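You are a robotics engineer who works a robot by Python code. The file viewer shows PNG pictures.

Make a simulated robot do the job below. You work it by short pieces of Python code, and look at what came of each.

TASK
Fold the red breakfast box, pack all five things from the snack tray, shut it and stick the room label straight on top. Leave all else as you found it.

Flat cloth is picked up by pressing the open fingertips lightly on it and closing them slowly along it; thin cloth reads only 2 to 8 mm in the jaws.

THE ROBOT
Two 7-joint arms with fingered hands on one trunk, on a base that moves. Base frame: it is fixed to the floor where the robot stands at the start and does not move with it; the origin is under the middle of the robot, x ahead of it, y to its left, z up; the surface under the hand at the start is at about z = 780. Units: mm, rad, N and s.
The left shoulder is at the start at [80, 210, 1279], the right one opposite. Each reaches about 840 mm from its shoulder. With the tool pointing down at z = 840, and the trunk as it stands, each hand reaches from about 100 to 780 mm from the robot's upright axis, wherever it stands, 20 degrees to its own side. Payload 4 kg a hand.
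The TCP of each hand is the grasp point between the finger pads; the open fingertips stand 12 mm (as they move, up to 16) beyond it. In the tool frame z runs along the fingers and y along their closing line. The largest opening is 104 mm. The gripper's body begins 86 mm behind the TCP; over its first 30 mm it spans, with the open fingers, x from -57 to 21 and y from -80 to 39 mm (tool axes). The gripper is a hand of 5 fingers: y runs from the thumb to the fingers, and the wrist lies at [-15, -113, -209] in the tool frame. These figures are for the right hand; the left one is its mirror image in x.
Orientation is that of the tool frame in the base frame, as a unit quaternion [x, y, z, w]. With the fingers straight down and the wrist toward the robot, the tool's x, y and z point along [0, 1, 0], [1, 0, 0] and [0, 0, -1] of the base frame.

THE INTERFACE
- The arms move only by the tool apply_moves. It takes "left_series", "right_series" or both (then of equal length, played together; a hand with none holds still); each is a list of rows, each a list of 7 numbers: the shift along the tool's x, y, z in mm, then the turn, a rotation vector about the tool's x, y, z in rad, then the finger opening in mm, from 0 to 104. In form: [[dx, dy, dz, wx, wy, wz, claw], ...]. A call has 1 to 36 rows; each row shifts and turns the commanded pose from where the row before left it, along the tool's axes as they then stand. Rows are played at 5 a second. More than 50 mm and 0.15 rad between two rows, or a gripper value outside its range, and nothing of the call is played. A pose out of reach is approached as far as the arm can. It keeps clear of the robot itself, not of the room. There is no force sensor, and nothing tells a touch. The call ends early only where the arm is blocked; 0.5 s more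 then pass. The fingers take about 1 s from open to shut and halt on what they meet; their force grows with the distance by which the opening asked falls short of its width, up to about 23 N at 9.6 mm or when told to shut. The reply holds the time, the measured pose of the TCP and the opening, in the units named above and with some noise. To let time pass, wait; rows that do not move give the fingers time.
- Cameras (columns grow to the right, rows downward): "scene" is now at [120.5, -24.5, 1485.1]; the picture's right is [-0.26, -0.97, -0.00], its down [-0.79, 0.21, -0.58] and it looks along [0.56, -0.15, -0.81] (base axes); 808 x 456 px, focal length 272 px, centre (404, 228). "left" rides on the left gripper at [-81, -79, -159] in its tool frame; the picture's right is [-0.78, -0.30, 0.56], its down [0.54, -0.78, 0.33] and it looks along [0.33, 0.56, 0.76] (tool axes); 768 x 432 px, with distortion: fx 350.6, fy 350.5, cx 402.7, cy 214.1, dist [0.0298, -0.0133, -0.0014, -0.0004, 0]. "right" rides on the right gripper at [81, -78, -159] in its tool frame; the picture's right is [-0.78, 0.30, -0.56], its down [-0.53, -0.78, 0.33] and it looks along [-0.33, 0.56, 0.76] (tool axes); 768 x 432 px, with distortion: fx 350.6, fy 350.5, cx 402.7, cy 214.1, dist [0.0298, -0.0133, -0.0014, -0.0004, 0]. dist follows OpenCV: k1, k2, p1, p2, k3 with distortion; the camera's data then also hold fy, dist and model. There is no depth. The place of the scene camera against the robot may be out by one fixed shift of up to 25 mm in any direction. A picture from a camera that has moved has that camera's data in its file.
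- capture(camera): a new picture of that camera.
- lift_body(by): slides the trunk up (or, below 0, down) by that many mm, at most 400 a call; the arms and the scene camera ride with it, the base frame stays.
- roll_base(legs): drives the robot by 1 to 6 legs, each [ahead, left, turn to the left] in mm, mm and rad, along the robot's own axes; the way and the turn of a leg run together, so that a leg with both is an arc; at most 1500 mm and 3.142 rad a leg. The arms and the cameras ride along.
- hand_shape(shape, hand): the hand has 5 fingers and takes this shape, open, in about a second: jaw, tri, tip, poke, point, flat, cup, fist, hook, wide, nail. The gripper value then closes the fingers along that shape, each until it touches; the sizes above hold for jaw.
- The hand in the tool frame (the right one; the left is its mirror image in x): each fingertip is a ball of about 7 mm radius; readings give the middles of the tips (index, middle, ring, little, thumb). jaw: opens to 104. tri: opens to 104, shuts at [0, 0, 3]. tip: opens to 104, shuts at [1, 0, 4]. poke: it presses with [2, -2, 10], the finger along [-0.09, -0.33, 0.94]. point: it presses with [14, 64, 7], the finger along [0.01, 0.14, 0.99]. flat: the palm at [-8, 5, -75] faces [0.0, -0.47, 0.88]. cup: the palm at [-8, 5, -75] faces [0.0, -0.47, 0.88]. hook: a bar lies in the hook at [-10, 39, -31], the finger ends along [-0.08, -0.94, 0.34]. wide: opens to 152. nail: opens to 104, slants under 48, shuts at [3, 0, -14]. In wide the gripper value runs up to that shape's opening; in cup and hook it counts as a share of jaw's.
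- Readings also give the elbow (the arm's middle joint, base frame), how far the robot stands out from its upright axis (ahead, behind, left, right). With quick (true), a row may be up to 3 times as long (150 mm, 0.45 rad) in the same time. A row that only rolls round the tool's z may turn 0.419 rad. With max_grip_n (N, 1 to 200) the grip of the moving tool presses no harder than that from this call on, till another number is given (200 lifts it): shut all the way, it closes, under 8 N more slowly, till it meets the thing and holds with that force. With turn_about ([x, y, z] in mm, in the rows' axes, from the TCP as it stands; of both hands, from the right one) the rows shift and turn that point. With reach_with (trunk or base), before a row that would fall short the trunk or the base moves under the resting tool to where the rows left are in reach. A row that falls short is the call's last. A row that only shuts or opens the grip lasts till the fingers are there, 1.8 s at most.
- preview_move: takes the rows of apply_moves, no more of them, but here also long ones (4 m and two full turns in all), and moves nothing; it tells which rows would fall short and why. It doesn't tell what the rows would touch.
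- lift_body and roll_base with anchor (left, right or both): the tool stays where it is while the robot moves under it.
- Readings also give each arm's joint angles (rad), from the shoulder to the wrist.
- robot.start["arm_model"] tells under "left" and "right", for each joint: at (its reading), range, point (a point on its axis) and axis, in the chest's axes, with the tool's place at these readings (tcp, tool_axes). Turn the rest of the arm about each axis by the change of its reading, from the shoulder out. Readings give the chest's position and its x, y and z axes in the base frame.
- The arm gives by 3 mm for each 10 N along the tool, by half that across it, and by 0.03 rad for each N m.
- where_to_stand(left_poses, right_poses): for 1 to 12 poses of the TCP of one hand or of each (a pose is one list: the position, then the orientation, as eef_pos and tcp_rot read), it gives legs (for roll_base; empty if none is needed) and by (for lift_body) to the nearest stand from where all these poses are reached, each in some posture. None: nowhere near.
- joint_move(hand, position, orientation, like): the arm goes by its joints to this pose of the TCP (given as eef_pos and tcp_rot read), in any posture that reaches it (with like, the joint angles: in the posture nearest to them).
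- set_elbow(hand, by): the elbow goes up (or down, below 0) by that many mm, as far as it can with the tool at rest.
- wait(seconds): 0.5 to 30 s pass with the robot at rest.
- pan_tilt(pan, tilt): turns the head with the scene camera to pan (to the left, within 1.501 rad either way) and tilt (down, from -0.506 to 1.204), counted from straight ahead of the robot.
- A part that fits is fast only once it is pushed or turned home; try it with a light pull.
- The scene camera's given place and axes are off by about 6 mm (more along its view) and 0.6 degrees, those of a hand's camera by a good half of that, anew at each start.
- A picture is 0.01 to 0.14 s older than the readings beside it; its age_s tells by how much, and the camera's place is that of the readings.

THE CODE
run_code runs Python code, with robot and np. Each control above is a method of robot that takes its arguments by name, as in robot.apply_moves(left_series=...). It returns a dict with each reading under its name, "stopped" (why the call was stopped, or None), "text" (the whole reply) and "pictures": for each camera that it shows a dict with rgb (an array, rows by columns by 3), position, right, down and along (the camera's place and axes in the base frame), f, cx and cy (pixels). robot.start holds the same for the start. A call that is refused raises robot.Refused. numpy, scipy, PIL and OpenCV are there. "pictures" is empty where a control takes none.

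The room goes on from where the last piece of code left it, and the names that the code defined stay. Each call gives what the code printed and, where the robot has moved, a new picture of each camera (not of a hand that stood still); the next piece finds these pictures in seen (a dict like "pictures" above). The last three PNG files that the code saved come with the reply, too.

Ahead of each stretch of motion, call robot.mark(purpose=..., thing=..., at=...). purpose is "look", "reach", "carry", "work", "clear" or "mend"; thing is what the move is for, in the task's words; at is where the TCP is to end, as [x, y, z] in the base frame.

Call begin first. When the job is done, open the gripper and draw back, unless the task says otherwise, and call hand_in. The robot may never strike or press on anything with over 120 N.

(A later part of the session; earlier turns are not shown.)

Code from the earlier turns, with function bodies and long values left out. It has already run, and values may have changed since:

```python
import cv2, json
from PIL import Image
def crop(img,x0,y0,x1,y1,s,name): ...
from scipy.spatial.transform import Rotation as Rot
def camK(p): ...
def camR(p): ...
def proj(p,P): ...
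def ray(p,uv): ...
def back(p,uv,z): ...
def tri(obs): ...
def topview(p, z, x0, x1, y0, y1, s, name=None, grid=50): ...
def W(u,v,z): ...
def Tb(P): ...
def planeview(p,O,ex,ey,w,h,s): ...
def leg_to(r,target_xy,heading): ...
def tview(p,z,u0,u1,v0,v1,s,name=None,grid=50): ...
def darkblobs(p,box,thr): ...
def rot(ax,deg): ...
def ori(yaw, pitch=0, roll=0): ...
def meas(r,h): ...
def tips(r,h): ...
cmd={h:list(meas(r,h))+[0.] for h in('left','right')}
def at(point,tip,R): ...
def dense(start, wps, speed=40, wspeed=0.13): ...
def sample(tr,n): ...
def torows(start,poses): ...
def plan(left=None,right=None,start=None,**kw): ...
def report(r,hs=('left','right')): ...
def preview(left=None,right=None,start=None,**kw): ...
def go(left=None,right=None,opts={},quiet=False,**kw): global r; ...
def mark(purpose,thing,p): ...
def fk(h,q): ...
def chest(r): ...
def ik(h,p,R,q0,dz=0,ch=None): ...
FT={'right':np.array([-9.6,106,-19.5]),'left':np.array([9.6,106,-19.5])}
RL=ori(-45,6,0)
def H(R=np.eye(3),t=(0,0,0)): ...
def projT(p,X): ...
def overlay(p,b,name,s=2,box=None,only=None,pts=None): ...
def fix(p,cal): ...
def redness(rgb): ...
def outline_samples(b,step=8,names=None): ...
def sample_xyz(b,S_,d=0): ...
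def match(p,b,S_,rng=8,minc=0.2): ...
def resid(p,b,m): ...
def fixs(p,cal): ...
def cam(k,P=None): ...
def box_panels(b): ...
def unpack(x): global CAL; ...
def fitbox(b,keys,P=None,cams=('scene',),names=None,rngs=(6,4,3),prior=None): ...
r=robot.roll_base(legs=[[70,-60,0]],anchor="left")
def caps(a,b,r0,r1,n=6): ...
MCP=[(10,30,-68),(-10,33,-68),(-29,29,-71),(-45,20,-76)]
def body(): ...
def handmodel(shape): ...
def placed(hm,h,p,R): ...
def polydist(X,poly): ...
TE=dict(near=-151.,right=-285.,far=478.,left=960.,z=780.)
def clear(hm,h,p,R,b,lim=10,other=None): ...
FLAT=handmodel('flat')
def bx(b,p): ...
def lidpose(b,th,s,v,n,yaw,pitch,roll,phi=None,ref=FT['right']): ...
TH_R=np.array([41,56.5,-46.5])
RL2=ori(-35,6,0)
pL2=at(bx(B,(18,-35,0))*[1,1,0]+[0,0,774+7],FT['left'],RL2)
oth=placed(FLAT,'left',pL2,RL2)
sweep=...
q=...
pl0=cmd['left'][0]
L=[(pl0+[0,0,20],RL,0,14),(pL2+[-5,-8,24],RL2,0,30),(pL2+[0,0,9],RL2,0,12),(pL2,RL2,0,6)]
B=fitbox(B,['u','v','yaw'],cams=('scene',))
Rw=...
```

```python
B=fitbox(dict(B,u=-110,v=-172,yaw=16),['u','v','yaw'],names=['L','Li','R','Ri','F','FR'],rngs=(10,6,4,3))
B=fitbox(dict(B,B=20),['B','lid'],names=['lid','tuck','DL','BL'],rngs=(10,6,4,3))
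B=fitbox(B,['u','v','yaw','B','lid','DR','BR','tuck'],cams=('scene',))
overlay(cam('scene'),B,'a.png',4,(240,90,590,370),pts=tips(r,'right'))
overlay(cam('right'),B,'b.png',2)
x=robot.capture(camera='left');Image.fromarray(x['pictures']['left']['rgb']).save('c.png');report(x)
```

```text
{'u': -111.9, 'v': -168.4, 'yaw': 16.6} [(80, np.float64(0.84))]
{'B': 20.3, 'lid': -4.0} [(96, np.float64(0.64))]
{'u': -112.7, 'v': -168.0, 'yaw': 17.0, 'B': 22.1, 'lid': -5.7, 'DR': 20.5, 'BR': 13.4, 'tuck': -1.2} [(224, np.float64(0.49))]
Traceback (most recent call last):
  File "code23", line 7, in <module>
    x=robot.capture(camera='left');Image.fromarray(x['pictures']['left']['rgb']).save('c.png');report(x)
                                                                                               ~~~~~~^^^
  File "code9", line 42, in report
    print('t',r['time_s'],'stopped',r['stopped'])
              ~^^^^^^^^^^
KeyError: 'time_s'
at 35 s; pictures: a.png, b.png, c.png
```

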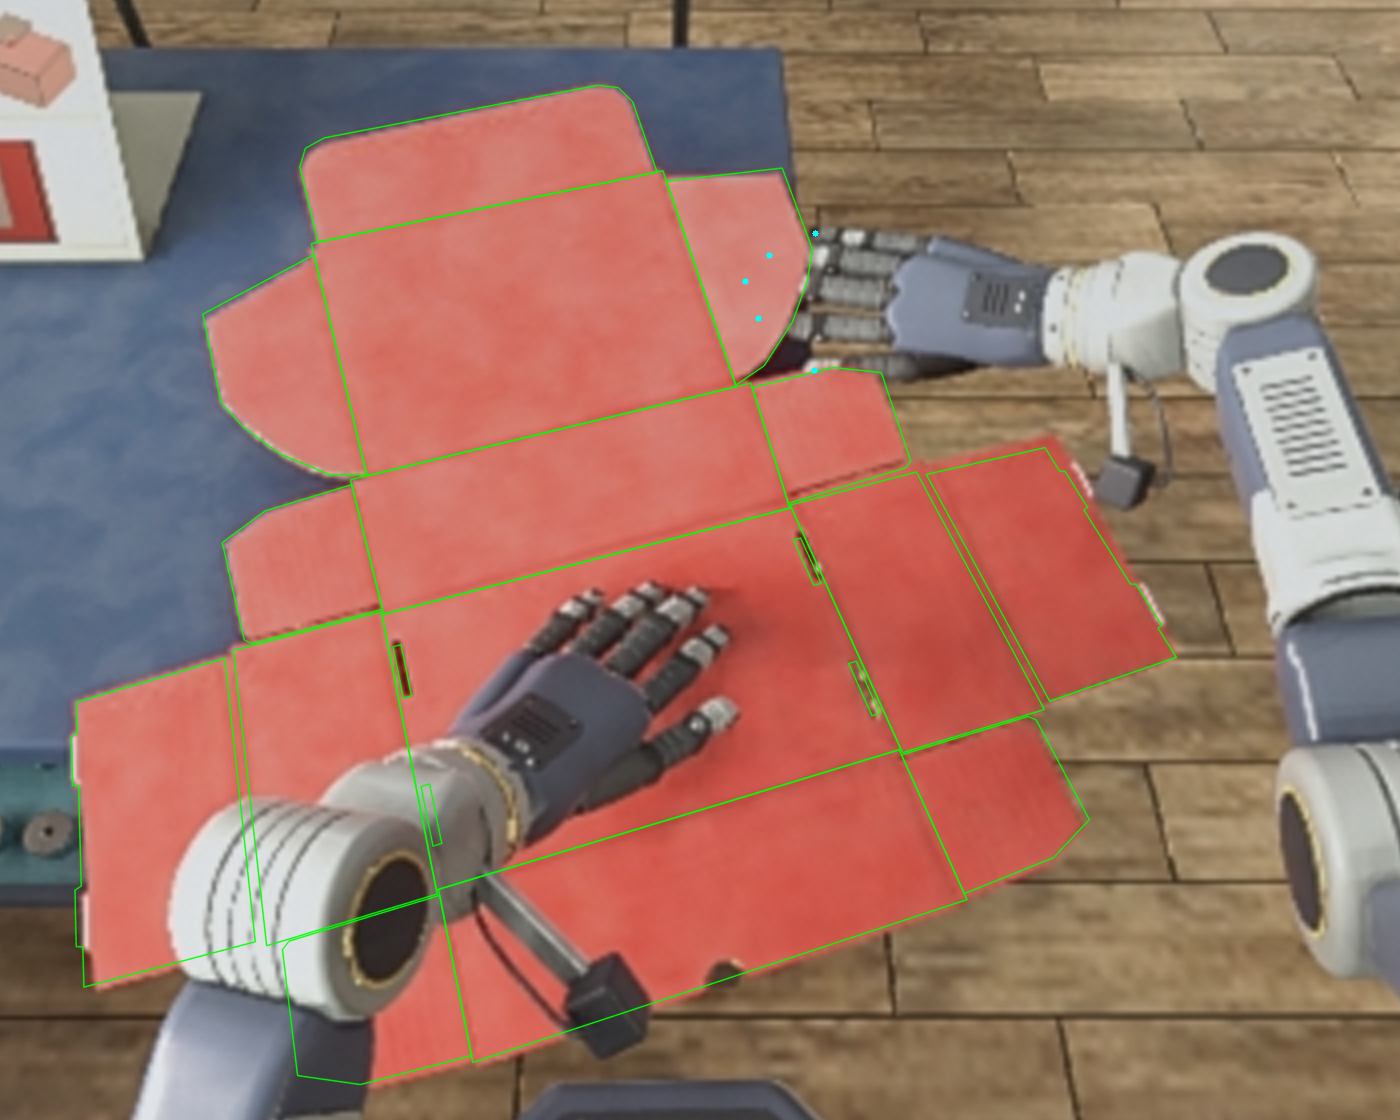

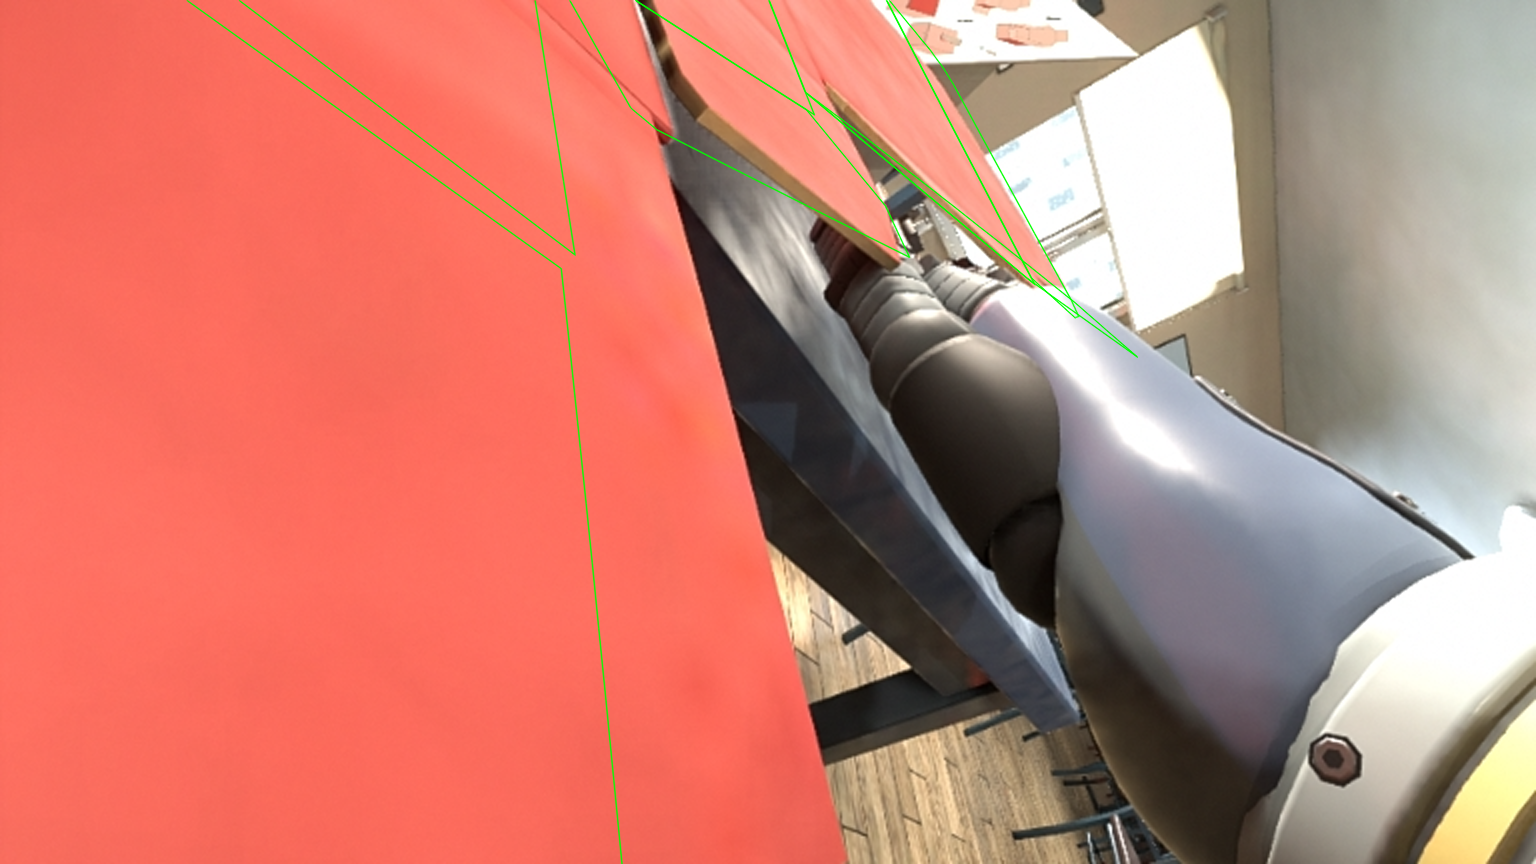

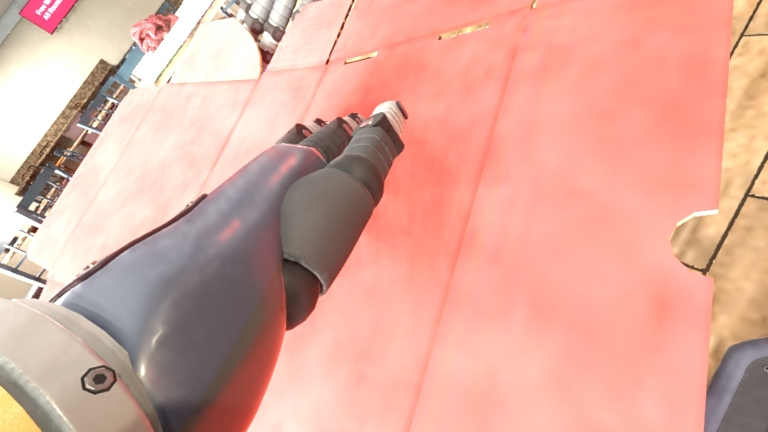

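```python
P6=dict(seen);P6['left']=x['pictures']['left']
report(r)
B2=fitbox(dict(B,z=785,pitch=-3,roll=-2,B=17),['u','v','z','yaw','pitch','roll','B','lid','DR','BR'],P=P6,cams=('scene',))
B2=fitbox(B2,['u','v','z','yaw','pitch','roll','B','lid','DR','BR'],P=P6,cams=('scene','right','left'),rngs=(12,8,6,4,3))
overlay(cam('scene',P6),B2,'a.png',4,(240,90,590,370),pts=tips(r,'right'))
overlay(cam('right',P6),B2,'b.png',2)
overlay(cam('left',P6),B2,'c.png',2)
print(box_panels(B2)['base'].round())
```

```text
t 34.8 stopped None
left tcp [-164.4 -150.7  756.6] err [2.9 0.2 6.1] roterr [-1.4 -2.4  0.7] gap 0.2 q [0.293, -0.445, -0.59, 2.168, 0.082, -1.047, -0.463] elbow [-563.   -5.  864.]
   tips [[-96.5, -211.4, 795.1], [-72.5, -201.4, 797.0], [-68.2, -177.2, 795.8], [-75.5, -145.3, 804.3], [-147.5, -211.5, 810.9]]
   tool [[-11.7, 95.2, -24.4], [10.1, 109.4, -24.0], [32.5, 99.3, -24.3], [54.8, 76.8, -36.3], [-40.5, 56.0, -46.5]]
right tcp [ 139.6 -327.8  758.5] err [ 0.5 -0.8  0.7] roterr [-0.   0.4 -0.1] gap 0.2 q [0.433, 0.745, -0.473, 0.803, 1.459, -1.21, -1.904] elbow [-251. -481.  895.]
   tips [[129.2, -247.9, 811.2], [149.2, -239.9, 823.8], [166.8, -255.9, 830.1], [180.9, -286.0, 835.7], [88.3, -281.7, 807.3]]
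   tool [[10.4, 93.3, -21.1], [-10.0, 107.6, -20.1], [-32.1, 97.3, -23.2], [-54.5, 73.6, -32.0], [39.9, 57.5, -47.2]]
{'u': -113.9, 'v': -168.6, 'z': 783.4, 'yaw': 17.1, 'pitch': -6.1, 'roll': -1.1, 'B': 8.9, 'lid': 0.7, 'DR': 14.1, 'BR': 1.3} [(235, np.float64(0.31))]
{'u': -115.3, 'v': -165.7, 'z': 781.3, 'yaw': 16.4, 'pitch': -3.5, 'roll': -2.2, 'B': 32.9, 'lid': -26.6, 'DR': 1.5, 'BR': -9.7} [(234, np.float64(1.11)), (122, np.float64(0.81)), (51, np.float64(1.73))]
[[-158. -308.  781.]
 [  -2. -263.  791.]
 [ -72.  -23.  781.]
 [-228.  -69.  772.]]
at 35 s; pictures: a.png, b.png, c.png
```

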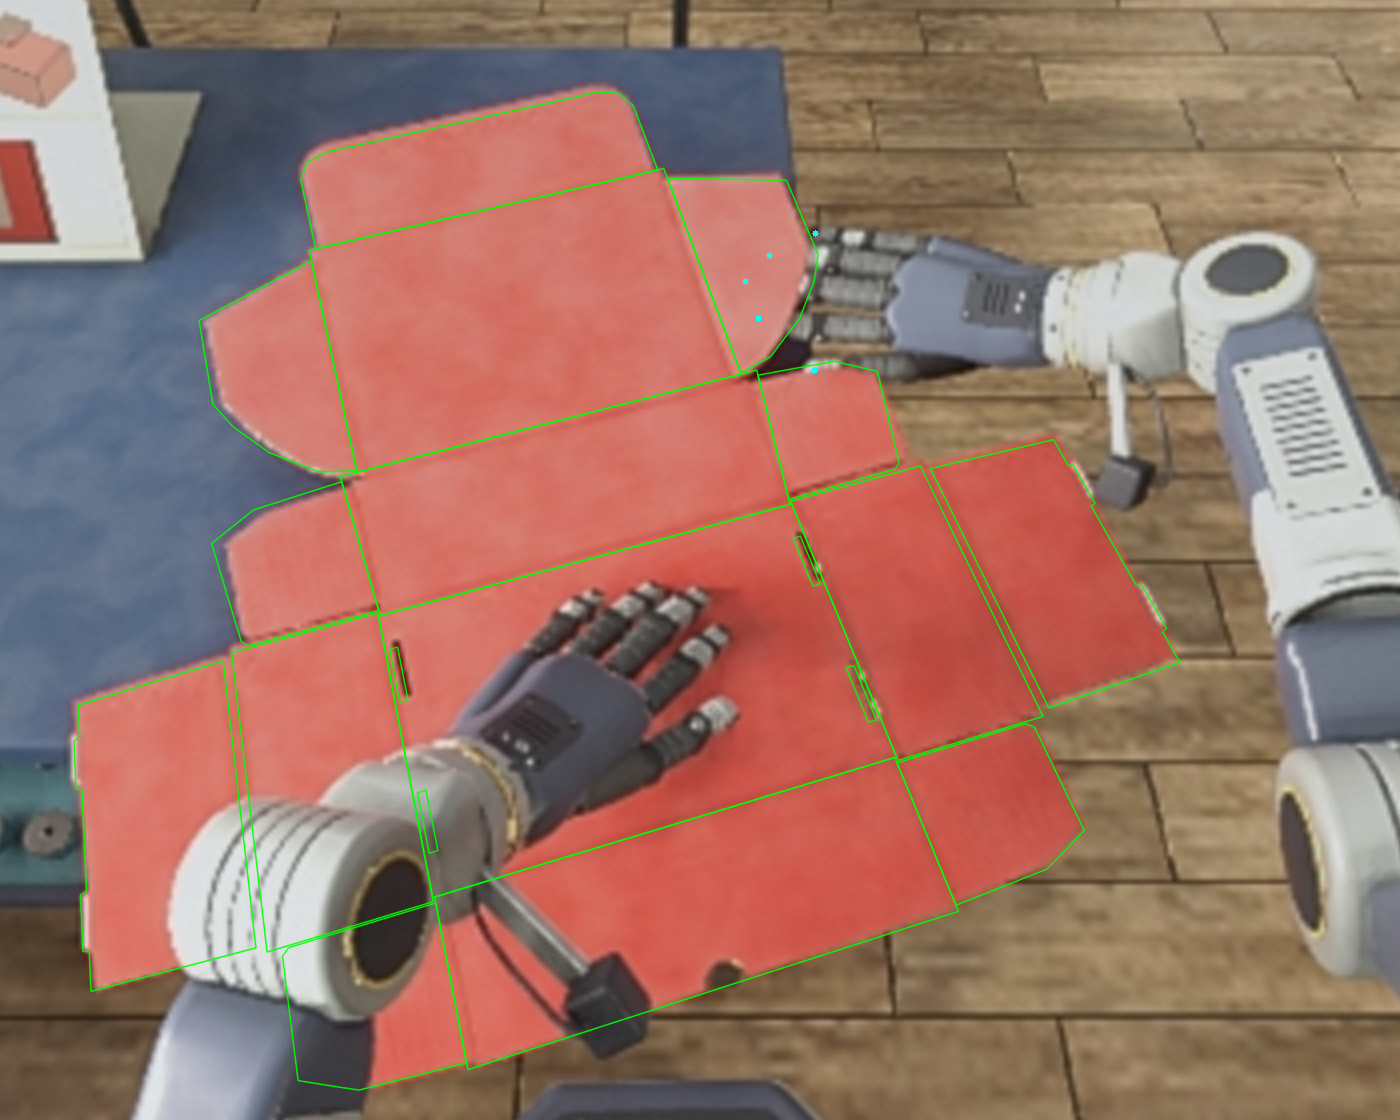

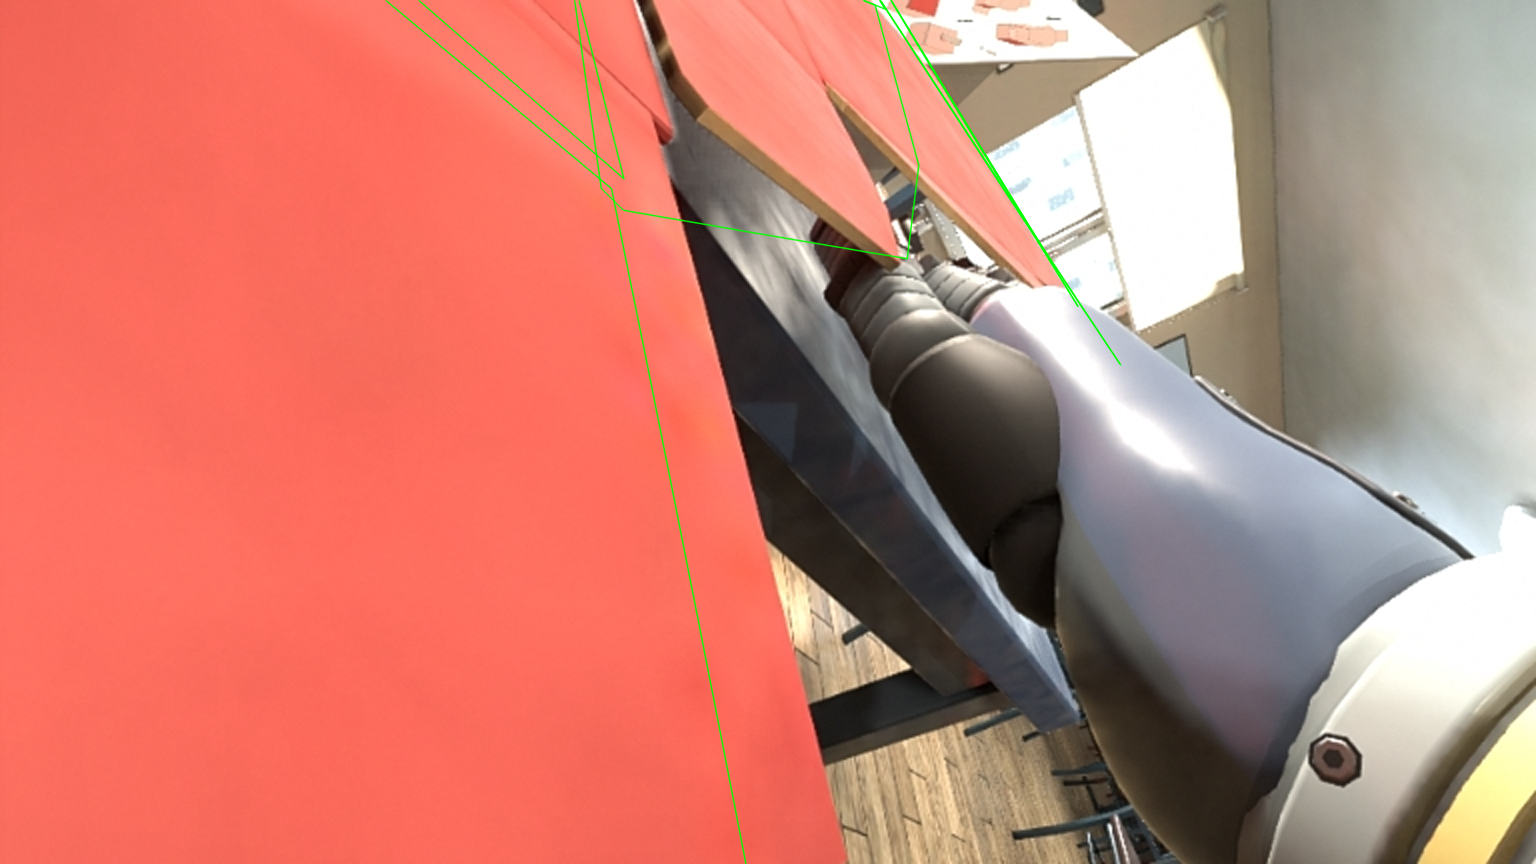

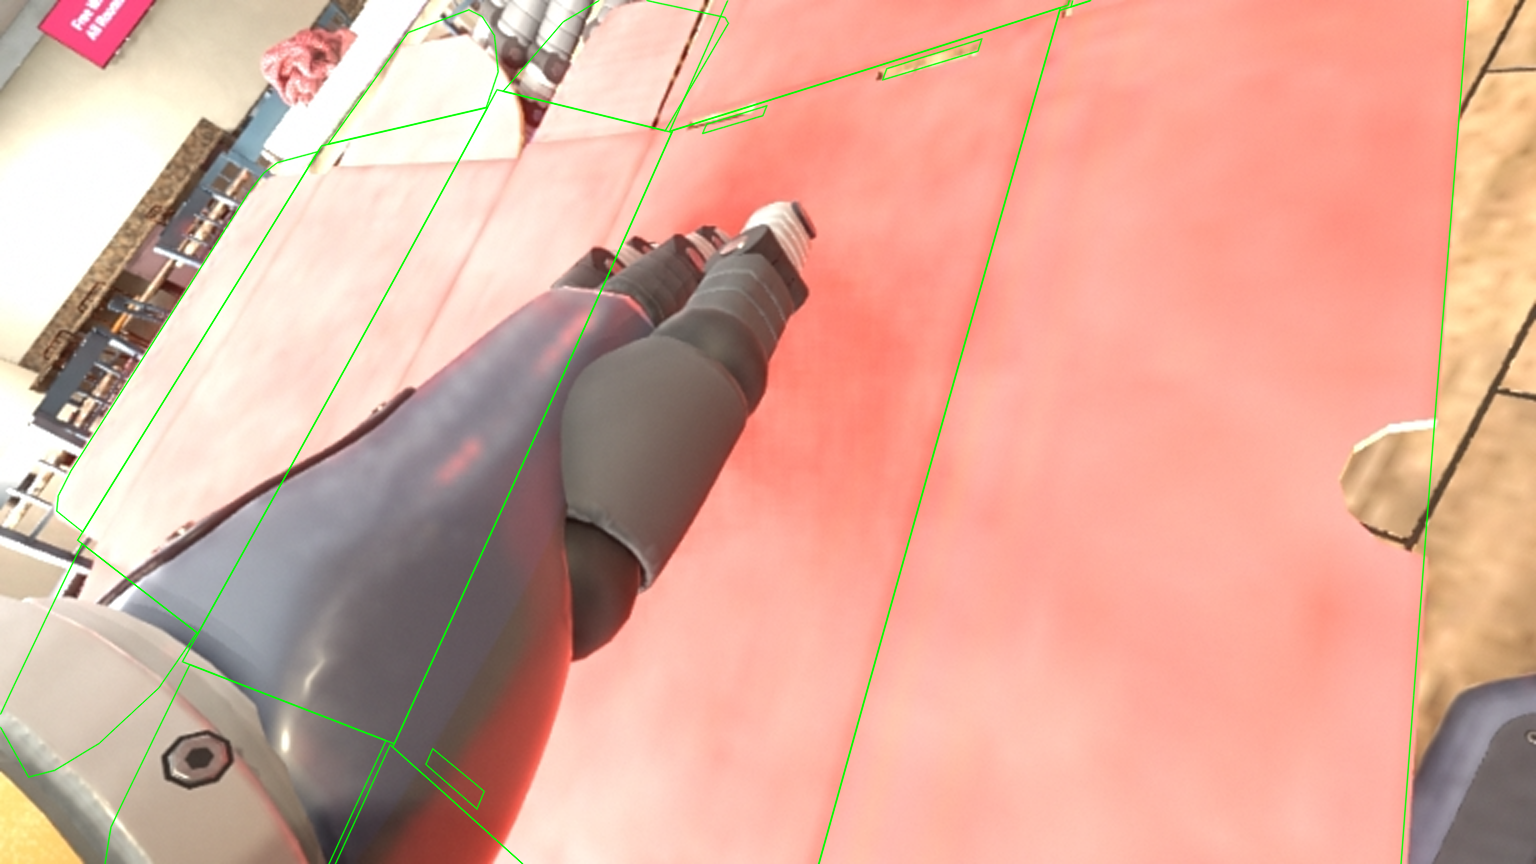

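```python
RL3=ori(-35,5,0)@rot('y',0)
pL3=at(cmd['left'][0]+RL2@FT['left']+[0,0,-12],FT['left'],RL3)
mark("work","red breakfast box base",pL3)
go([(pL3,RL3,0,5)]);report(r,['right'])
```

```text
rows 3
t 36.0 stopped None
left tcp [-165.  -148.8  749.6] err [2.8 1.8 9.3] roterr [-2.3 -3.6  0.8] gap 96.2 q [0.29, -0.457, -0.571, 2.149, 0.098, -1.012, -0.483] elbow [-566.   -6.  864.]
   tips [[-96.7, -210.0, 790.5], [-73.2, -199.3, 791.0], [-69.4, -174.2, 792.3], [-76.4, -142.9, 797.9], [-148.3, -209.3, 804.4]]
   tool [[-12.2, 96.3, -25.8], [9.9, 109.6, -24.1], [32.8, 99.0, -27.1], [54.8, 76.8, -36.3], [-40.5, 56.0, -46.5]]
t 36.0 stopped None
right tcp [ 139.2 -328.9  757.8] err [ 0.1 -1.9 -0. ] roterr [-0.2  0.1 -0.2] gap 0.2 q [0.433, 0.745, -0.473, 0.801, 1.457, -1.208, -1.909] elbow [-252. -483.  896.]
   tips [[128.7, -248.9, 810.2], [148.2, -242.2, 820.6], [166.1, -256.8, 829.3], [180.2, -286.9, 835.0], [87.7, -282.6, 806.2]]
   tool [[10.4, 93.3, -21.1], [-9.2, 105.3, -18.9], [-32.1, 97.3, -23.2], [-54.5, 73.6, -32.0], [39.9, 57.5, -47.2]]
at 36 s; pictures: scene, left
```

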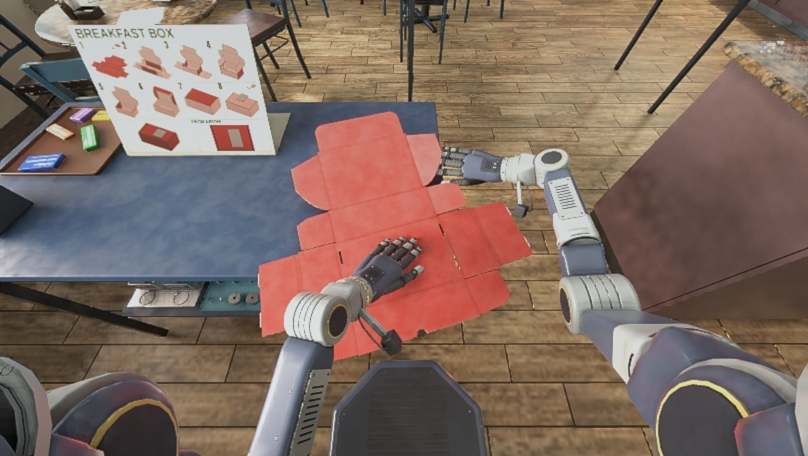

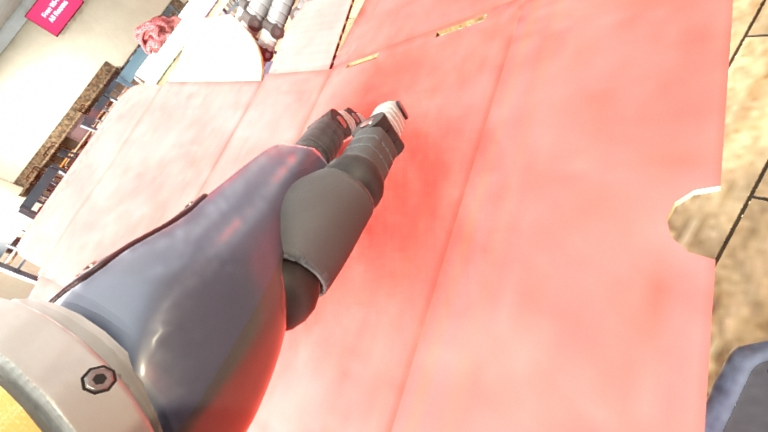

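```python
def grab(*ks):
    P=dict(seen)
    for k in ks: P[k]=robot.capture(camera=k)['pictures'][k]
    return P
P7=grab('right')
B=fitbox(dict(B,u=-113,v=-168,z=781.3,yaw=17,pitch=0,roll=0,B=14,lid=0,DR=25,BR=0,tuck=0),['u','v','yaw','pitch','B','lid','DR','BR'],P=P7)
overlay(cam('scene',P7),B,'a.png',4,(240,90,590,370),pts=tips(r,'right'))
overlay(cam('right',P7),B,'b.png',2,pts=tips(r,'right'))
```

```text
{'u': -113.2, 'v': -168.7, 'yaw': 17.2, 'pitch': -2.3, 'B': 16.1, 'lid': -1.6, 'DR': 19.3, 'BR': 5.7} [(230, np.float64(0.32))]
at 37 s; pictures: a.png, b.png
```

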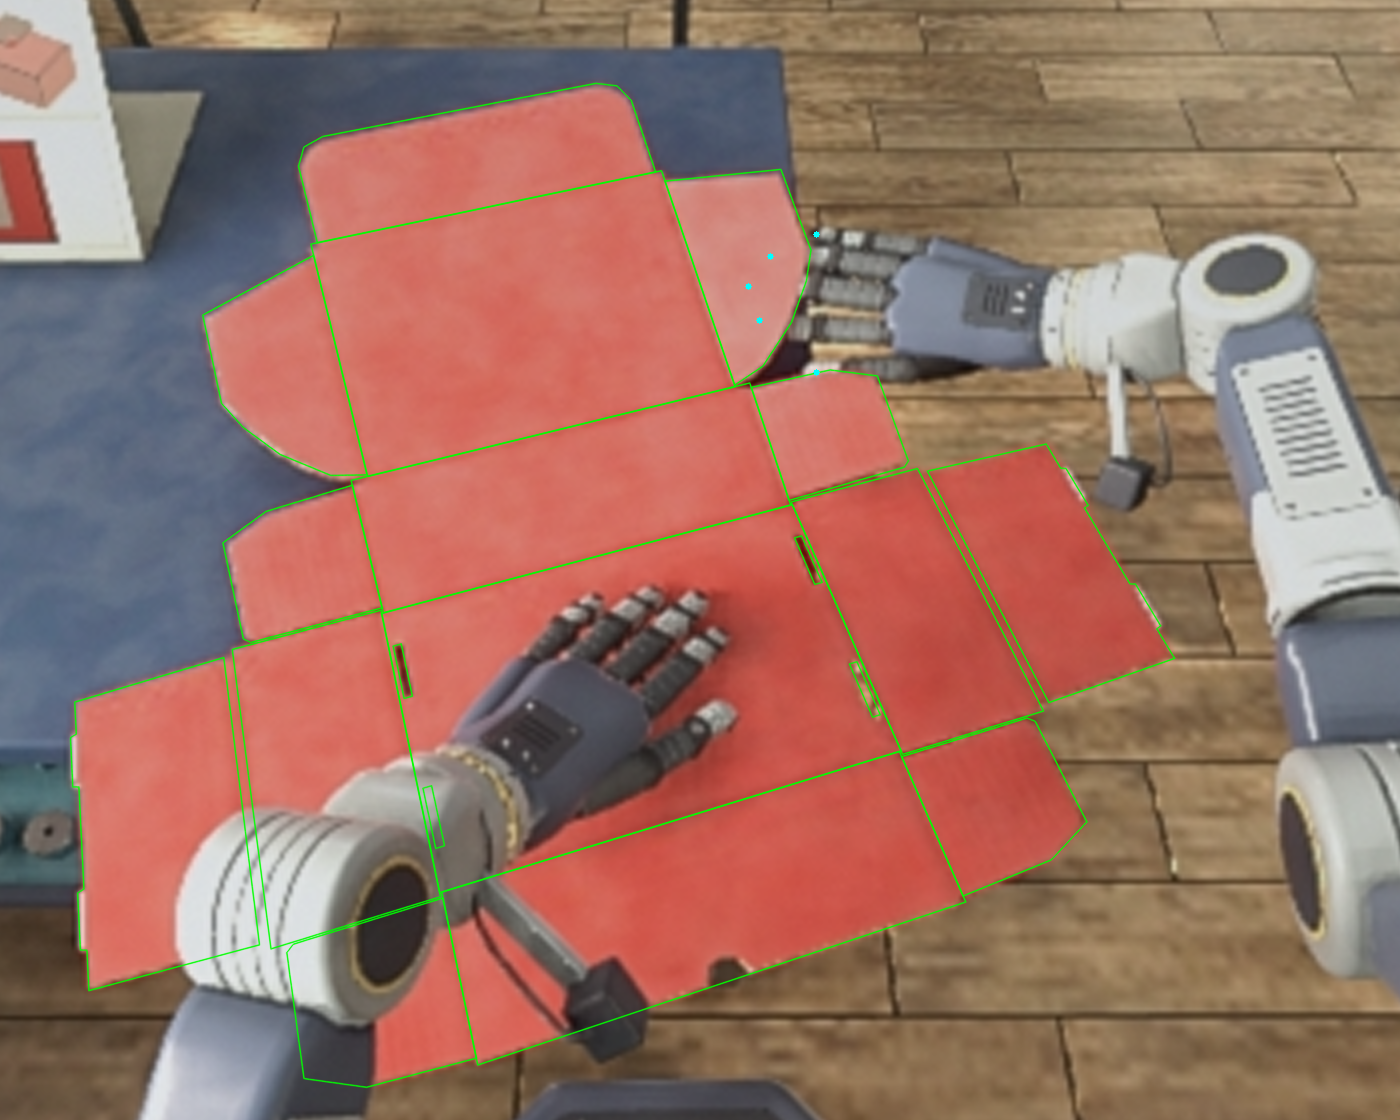

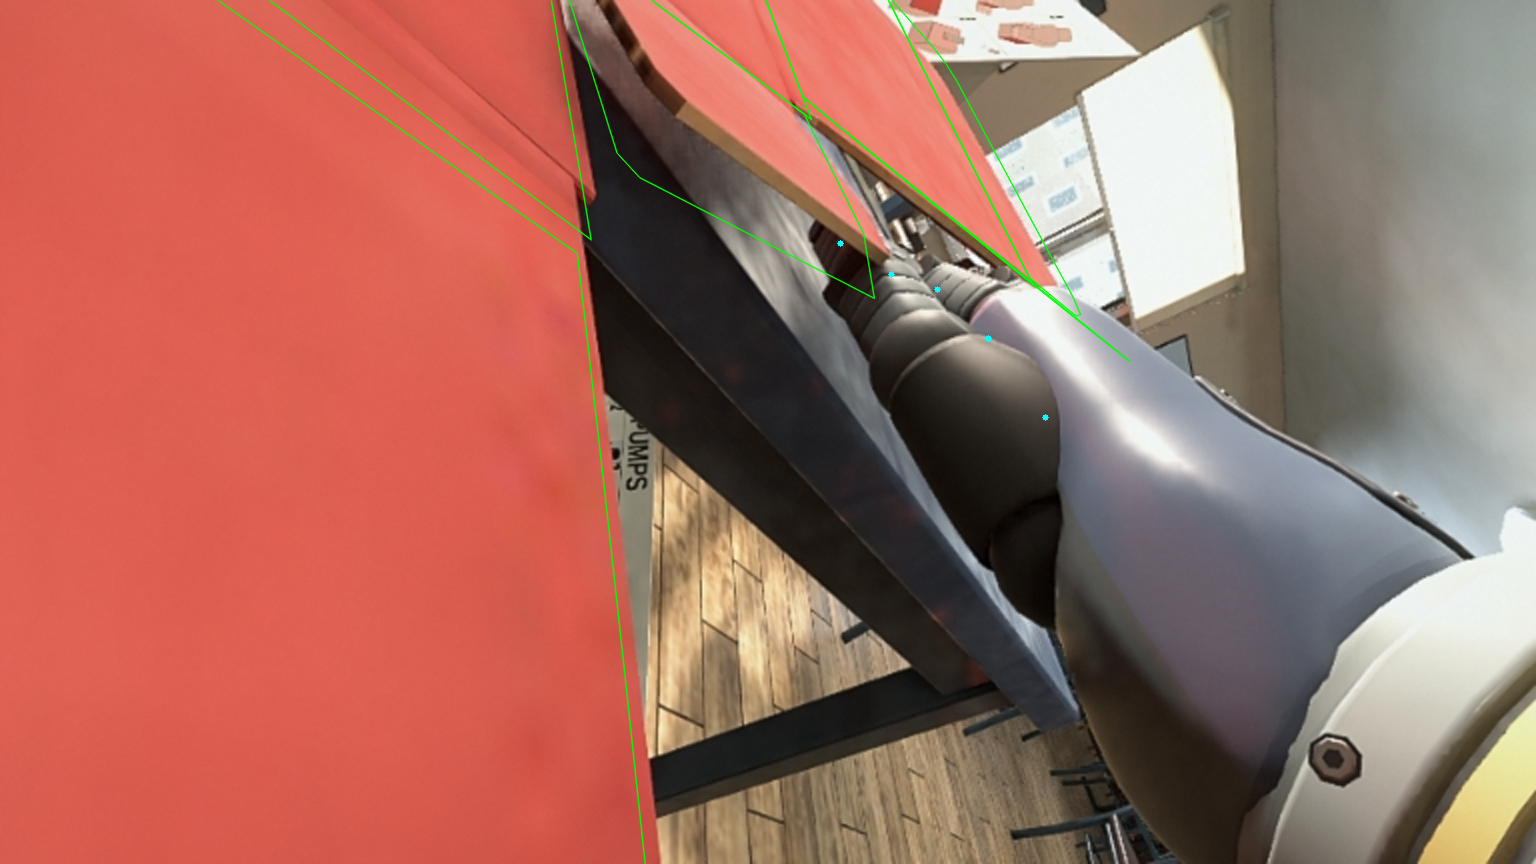

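```python
def about(p,R,c,ax,deg):
    Q=Rot.from_rotvec(np.radians(deg)*np.array(ax,float)/np.linalg.norm(ax)).as_matrix();return c+Q@(p-c),Q@R
B['pitch']=0
hc=bx(B,(81.4,0,0));ax=-rot('z',B['yaw'])@[0,1,0];lv=-ax
p0,Rq=cmd['right'][:2]
tipl=(p0+Rq@FT['right']-hc)@rot('z',B['yaw'])@rot('y',-18);print(tipl)
Rw=[];q=np.array(r['right_joint angles']);oth=placed(FLAT,'left',*meas(r,'left'))
for d,adv in((8,1),(16,4),(24,9),(32,15)):
    p,R=about(p0+lv*adv,Rq,hc,ax,d);Rw.append((p,R,0,16))
    q,e,pts=ik('right',p,R,q);print(q.round(2),round(e,1),clear(FLAT,'right',p,R,dict(B,B=19+d),8,oth))
mark("work","red breakfast box back wall",Rw[-1][0])
go(None,Rw);report(r,['left'])
```

```text
[ 152.2612954  -145.57204019   -6.79290297]
[ 0.44  0.7  -0.43  0.85  1.52 -1.19 -2.04] 0.0 ['thumb/BR -7', 'middle/DR 8']
[ 0.45  0.64 -0.39  0.91  1.58 -1.19 -2.17] 0.0 ['thumb/BR -8', 'middle/DR 7', 'cam/Ri 1']
[ 0.45  0.58 -0.35  0.96  1.65 -1.19 -2.3 ] 0.0 ['thumb/BR -10', 'middle/DR 5', 'cam/Ri -10']
[ 0.44  0.53 -0.31  1.    1.74 -1.2  -2.45] 0.0 ['thumb/BR -11', 'middle/DR 3', 'cam/Ri -22']
rows 5
t 38.5 stopped None
right tcp [ 130.4 -317.5  823.3] err [ 0.2 -3.4  2.1] roterr [-0.1  0.2 -0.4] gap 0.2 q [0.443, 0.525, -0.302, 1.016, 1.719, -1.203, -2.428] elbow [-302. -461.  858.]
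   tips [[91.2, -245.6, 874.6], [103.6, -242.5, 896.3], [114.5, -258.7, 908.9], [124.6, -290.8, 917.0], [60.6, -277.3, 847.7]]
   tool [[11.2, 93.6, -21.0], [-10.8, 105.8, -19.2], [-32.1, 97.3, -23.2], [-55.2, 73.4, -33.0], [37.8, 58.2, -47.5]]
t 38.5 stopped None
left tcp [-163.8 -150.2  751.4] err [ 3.9  0.3 11.1] roterr [-2.2 -3.6  0.8] gap 0.0 q [0.29, -0.456, -0.574, 2.149, 0.096, -1.012, -0.48] elbow [-564.   -8.  864.]
   tips [[-95.7, -211.5, 790.4], [-72.9, -196.7, 786.8], [-70.2, -175.8, 789.4], [-75.3, -144.4, 799.8], [-147.2, -210.8, 806.1]]
   tool [[-12.2, 95.9, -23.9], [12.8, 105.7, -18.6], [31.6, 96.7, -22.6], [54.8, 76.8, -36.3], [-40.5, 56.0, -46.5]]
at 39 s; pictures: scene, right, left
```

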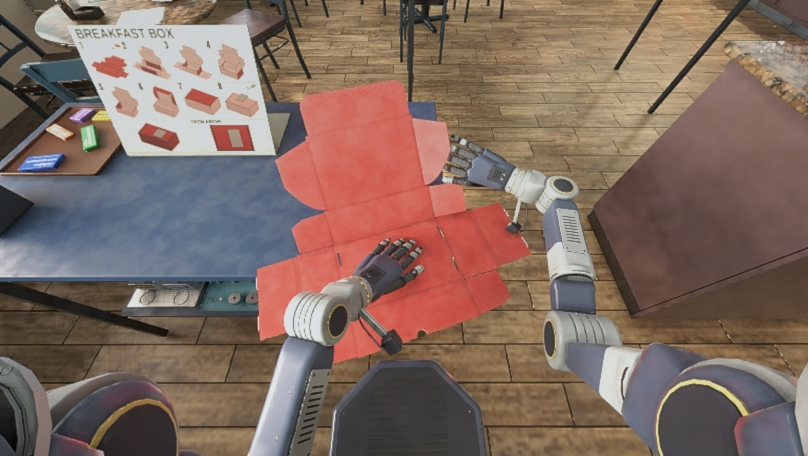

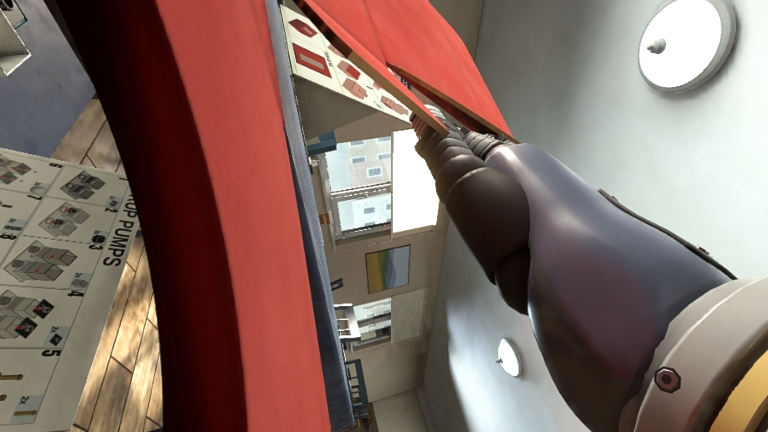

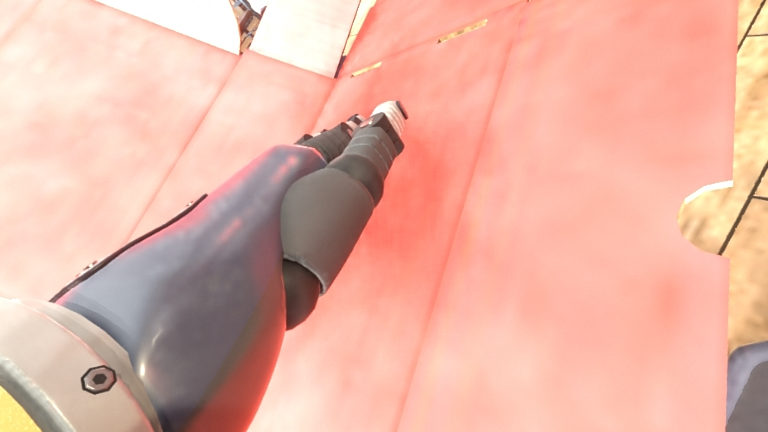

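```python
P8=dict(seen)
B=fitbox(dict(B,B=48,DR=30,BR=15,R=-3,Ri=0),['u','v','yaw','B','lid','DR','BR','R','pitch'],rngs=(8,6,4,3))
overlay(cam('scene'),B,'a.png',4,(240,70,590,370),pts=tips(r,'right'))
overlay(cam('left'),B,'b.png',2)
p,R=meas(r,'right');print('cam',p+R@[81,-78,-159], (p+R@[81,-78,-159]-bx(B,(0,0,0)))@rot('z',B['yaw']))
```

```text
{'u': -116.6, 'v': -165.5, 'yaw': 17.7, 'B': 50.3, 'lid': -6.3, 'DR': 24.6, 'BR': 5.8, 'R': -1.3, 'pitch': -0.2} [(229, np.float64(0.4))]
cam [ -29.44537926 -424.02636811  791.03260441] [   4.42828707 -272.7859989     9.73260441]
at 39 s; pictures: a.png, b.png
```

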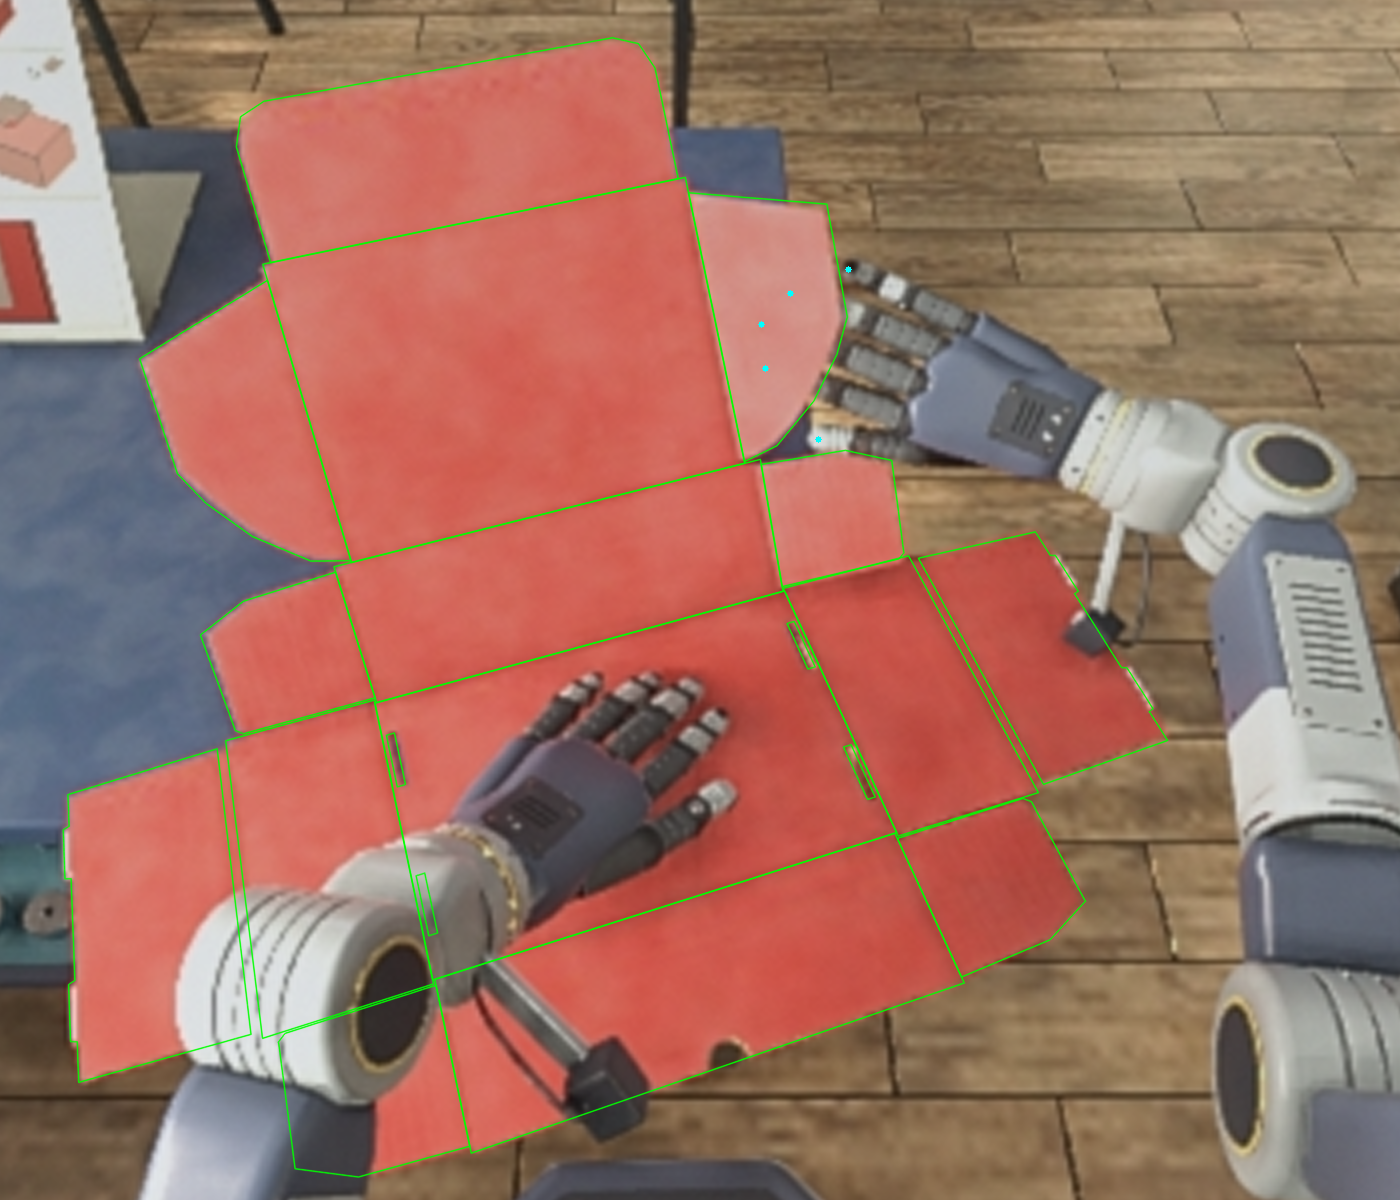

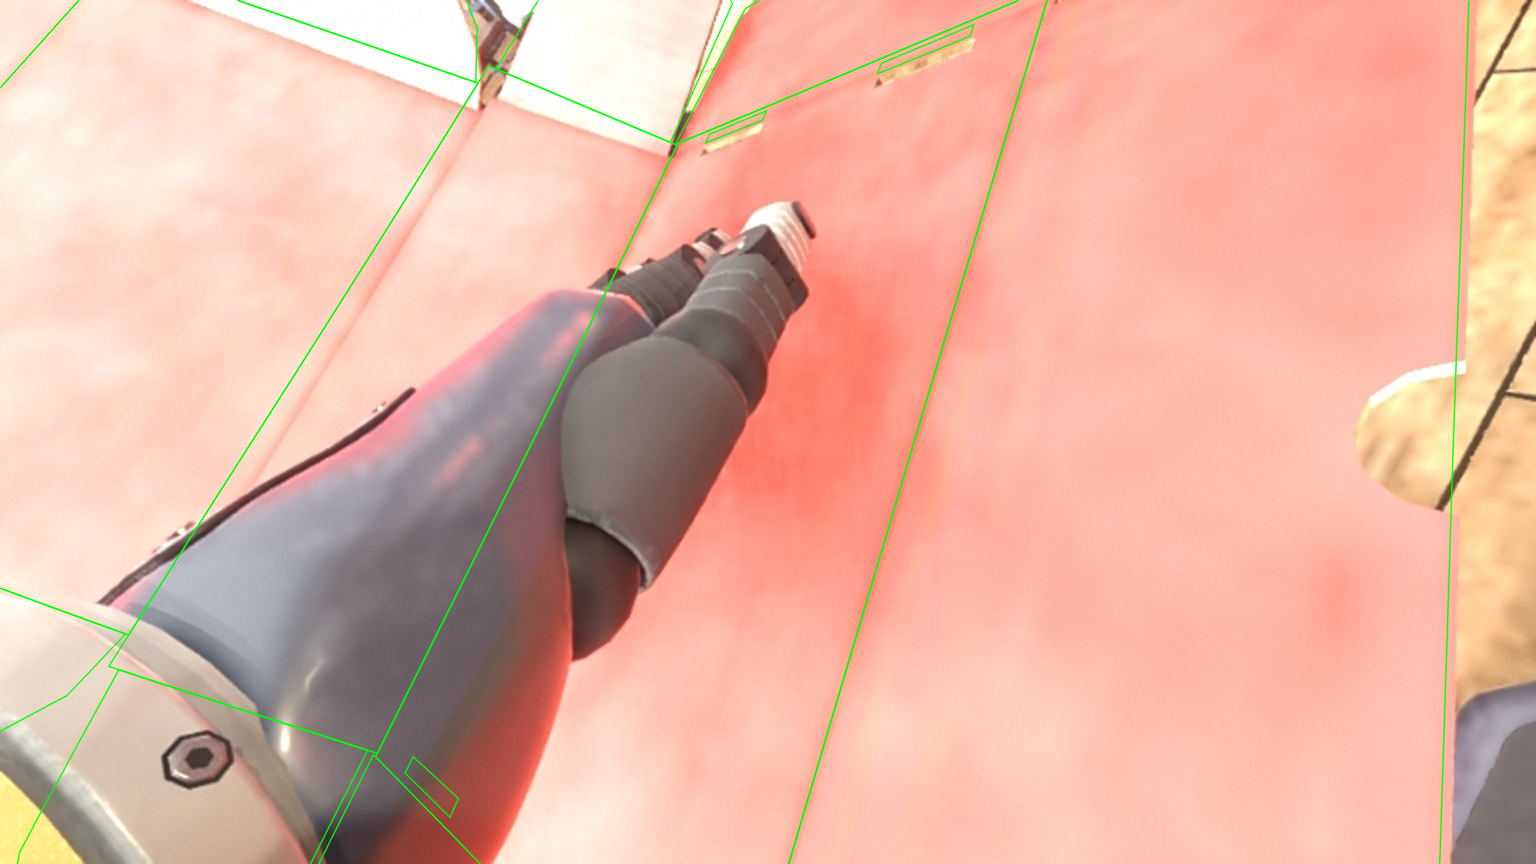

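```python
B.update(lid=0,R=0,pitch=0)
sweep=[(56,154,-112,-8,67,22,-6,47,FT['right']),(65,157,-80,-11,75,24,-6,45,FT['right']),(78,108,-105,-9,80,25,-6,44,TH_R),(92,105,-88,-9,82,25,-6,44,TH_R),(106,105,-80,-9,82,25,-6,44,TH_R),(118,105,-78,-9,82,25,-6,44,TH_R),(128,105,-78,-9,82,25,-6,44,TH_R)]
q=np.array(r['right_joint angles']);oth=placed(FLAT,'left',*meas(r,'left'))
for w in sweep:
    p,R=lidpose(B,*w)
    for _ in range(2): q,e,pts=ik('right',p,R,q)
    print(w[:4],(p+R@FT['right']).round(),q.round(2),round(e,1),np.linalg.norm(pts[5]-pts[1]).round(),clear(FLAT,'right',p,R,dict(B,B=w[0]),10,oth),[c for c in clear(FLAT,'left',*meas(r,'left'),dict(B,B=w[0]),15) if 'base' not in c and 'TABLE' not in c])
```

```text
(56, 154, -112, -8) [  83. -219.  904.] [ 0.42  0.63 -0.35  0.95  1.71 -1.32 -2.42] 0.0 516.0 ['thumb/BR -6', 'middle/lid 0', 'middle/DR -0', 'cam/Ri 1'] []
(65, 157, -80, -11) [  58. -194.  919.] [ 0.41  0.67 -0.4   1.02  1.65 -1.38 -2.33] 0.0 504.0 ['thumb/B 10', 'thenar/BR 6', 'index/lid -9', 'thumb/DR -9'] []
(78, 108, -105, -9) [  48. -174.  928.] [ 0.37  0.72 -0.44  1.03  1.63 -1.41 -2.29] 0.0 503.0 ['thumb/lid -0', 'thumb/DR -0'] []
(92, 105, -88, -9) [  17. -164.  928.] [ 0.4   0.65 -0.46  1.18  1.59 -1.42 -2.22] 0.0 476.0 ['thumb/lid -1', 'thumb/DR -1'] []
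(106, 105, -80, -9) [ -10. -164.  926.] [ 0.45  0.56 -0.47  1.3   1.56 -1.44 -2.19] 0.0 452.0 ['thumb/lid -1', 'thumb/DR -1'] []
(118, 105, -78, -9) [ -31. -169.  920.] [ 0.49  0.49 -0.47  1.38  1.54 -1.47 -2.18] 0.0 437.0 ['thumb/lid -1', 'thumb/DR -1'] []
(128, 105, -78, -9) [ -46. -174.  911.] [ 0.52  0.43 -0.47  1.43  1.52 -1.5  -2.2 ] 0.0 428.0 ['thumb/lid -1', 'thumb/DR -1'] ['little/B 13', 'wrist/lid 12', 'wrist/tuck 14', 'wrist/DL 7']
at 39 s; pictures: none, as the robot has not moved
```

```python
Rw=[(*lidpose(B,*w),0,20) for w in sweep[:6]]
mark("work","red breakfast box back wall",Rw[-1][0])
go(None,Rw);report(r,['left'])
```

```text
rows 9
t 40.8 stopped None
right tcp [  28.4 -245.2  864.2] err [ 1.6 -3.8  0.4] roterr [ 0.3 -0.1  0.3] gap 0.2 q [0.494, 0.496, -0.471, 1.379, 1.55, -1.482, -2.185] elbow [-315. -462.  855.]
   tips [[-39.9, -185.3, 902.4], [-30.1, -173.1, 921.6], [-13.1, -181.1, 936.4], [8.2, -204.5, 950.6], [-54.8, -233.1, 878.2]]
   tool [[11.4, 95.1, -22.9], [-10.3, 106.8, -20.1], [-32.1, 97.3, -23.2], [-55.2, 73.4, -33.0], [42.4, 56.3, -47.9]]
t 40.8 stopped None
left tcp [-163.  -148.8  753.9] err [ 4.8  1.8 13.6] roterr [-2.6 -4.8  1.8] gap 96.0 q [0.288, -0.475, -0.562, 2.159, 0.099, -0.983, -0.485] elbow [-570.  -10.  869.]
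   tips [[-94.6, -208.5, 794.7], [-72.6, -196.3, 793.9], [-68.8, -172.4, 795.3], [-75.5, -141.0, 804.0], [-146.4, -208.6, 809.4]]
   tool [[-12.2, 95.9, -23.9], [10.0, 107.2, -20.8], [32.1, 97.7, -23.8], [54.8, 76.8, -36.3], [-40.5, 56.0, -46.5]]
at 41 s; pictures: scene, right, left
```

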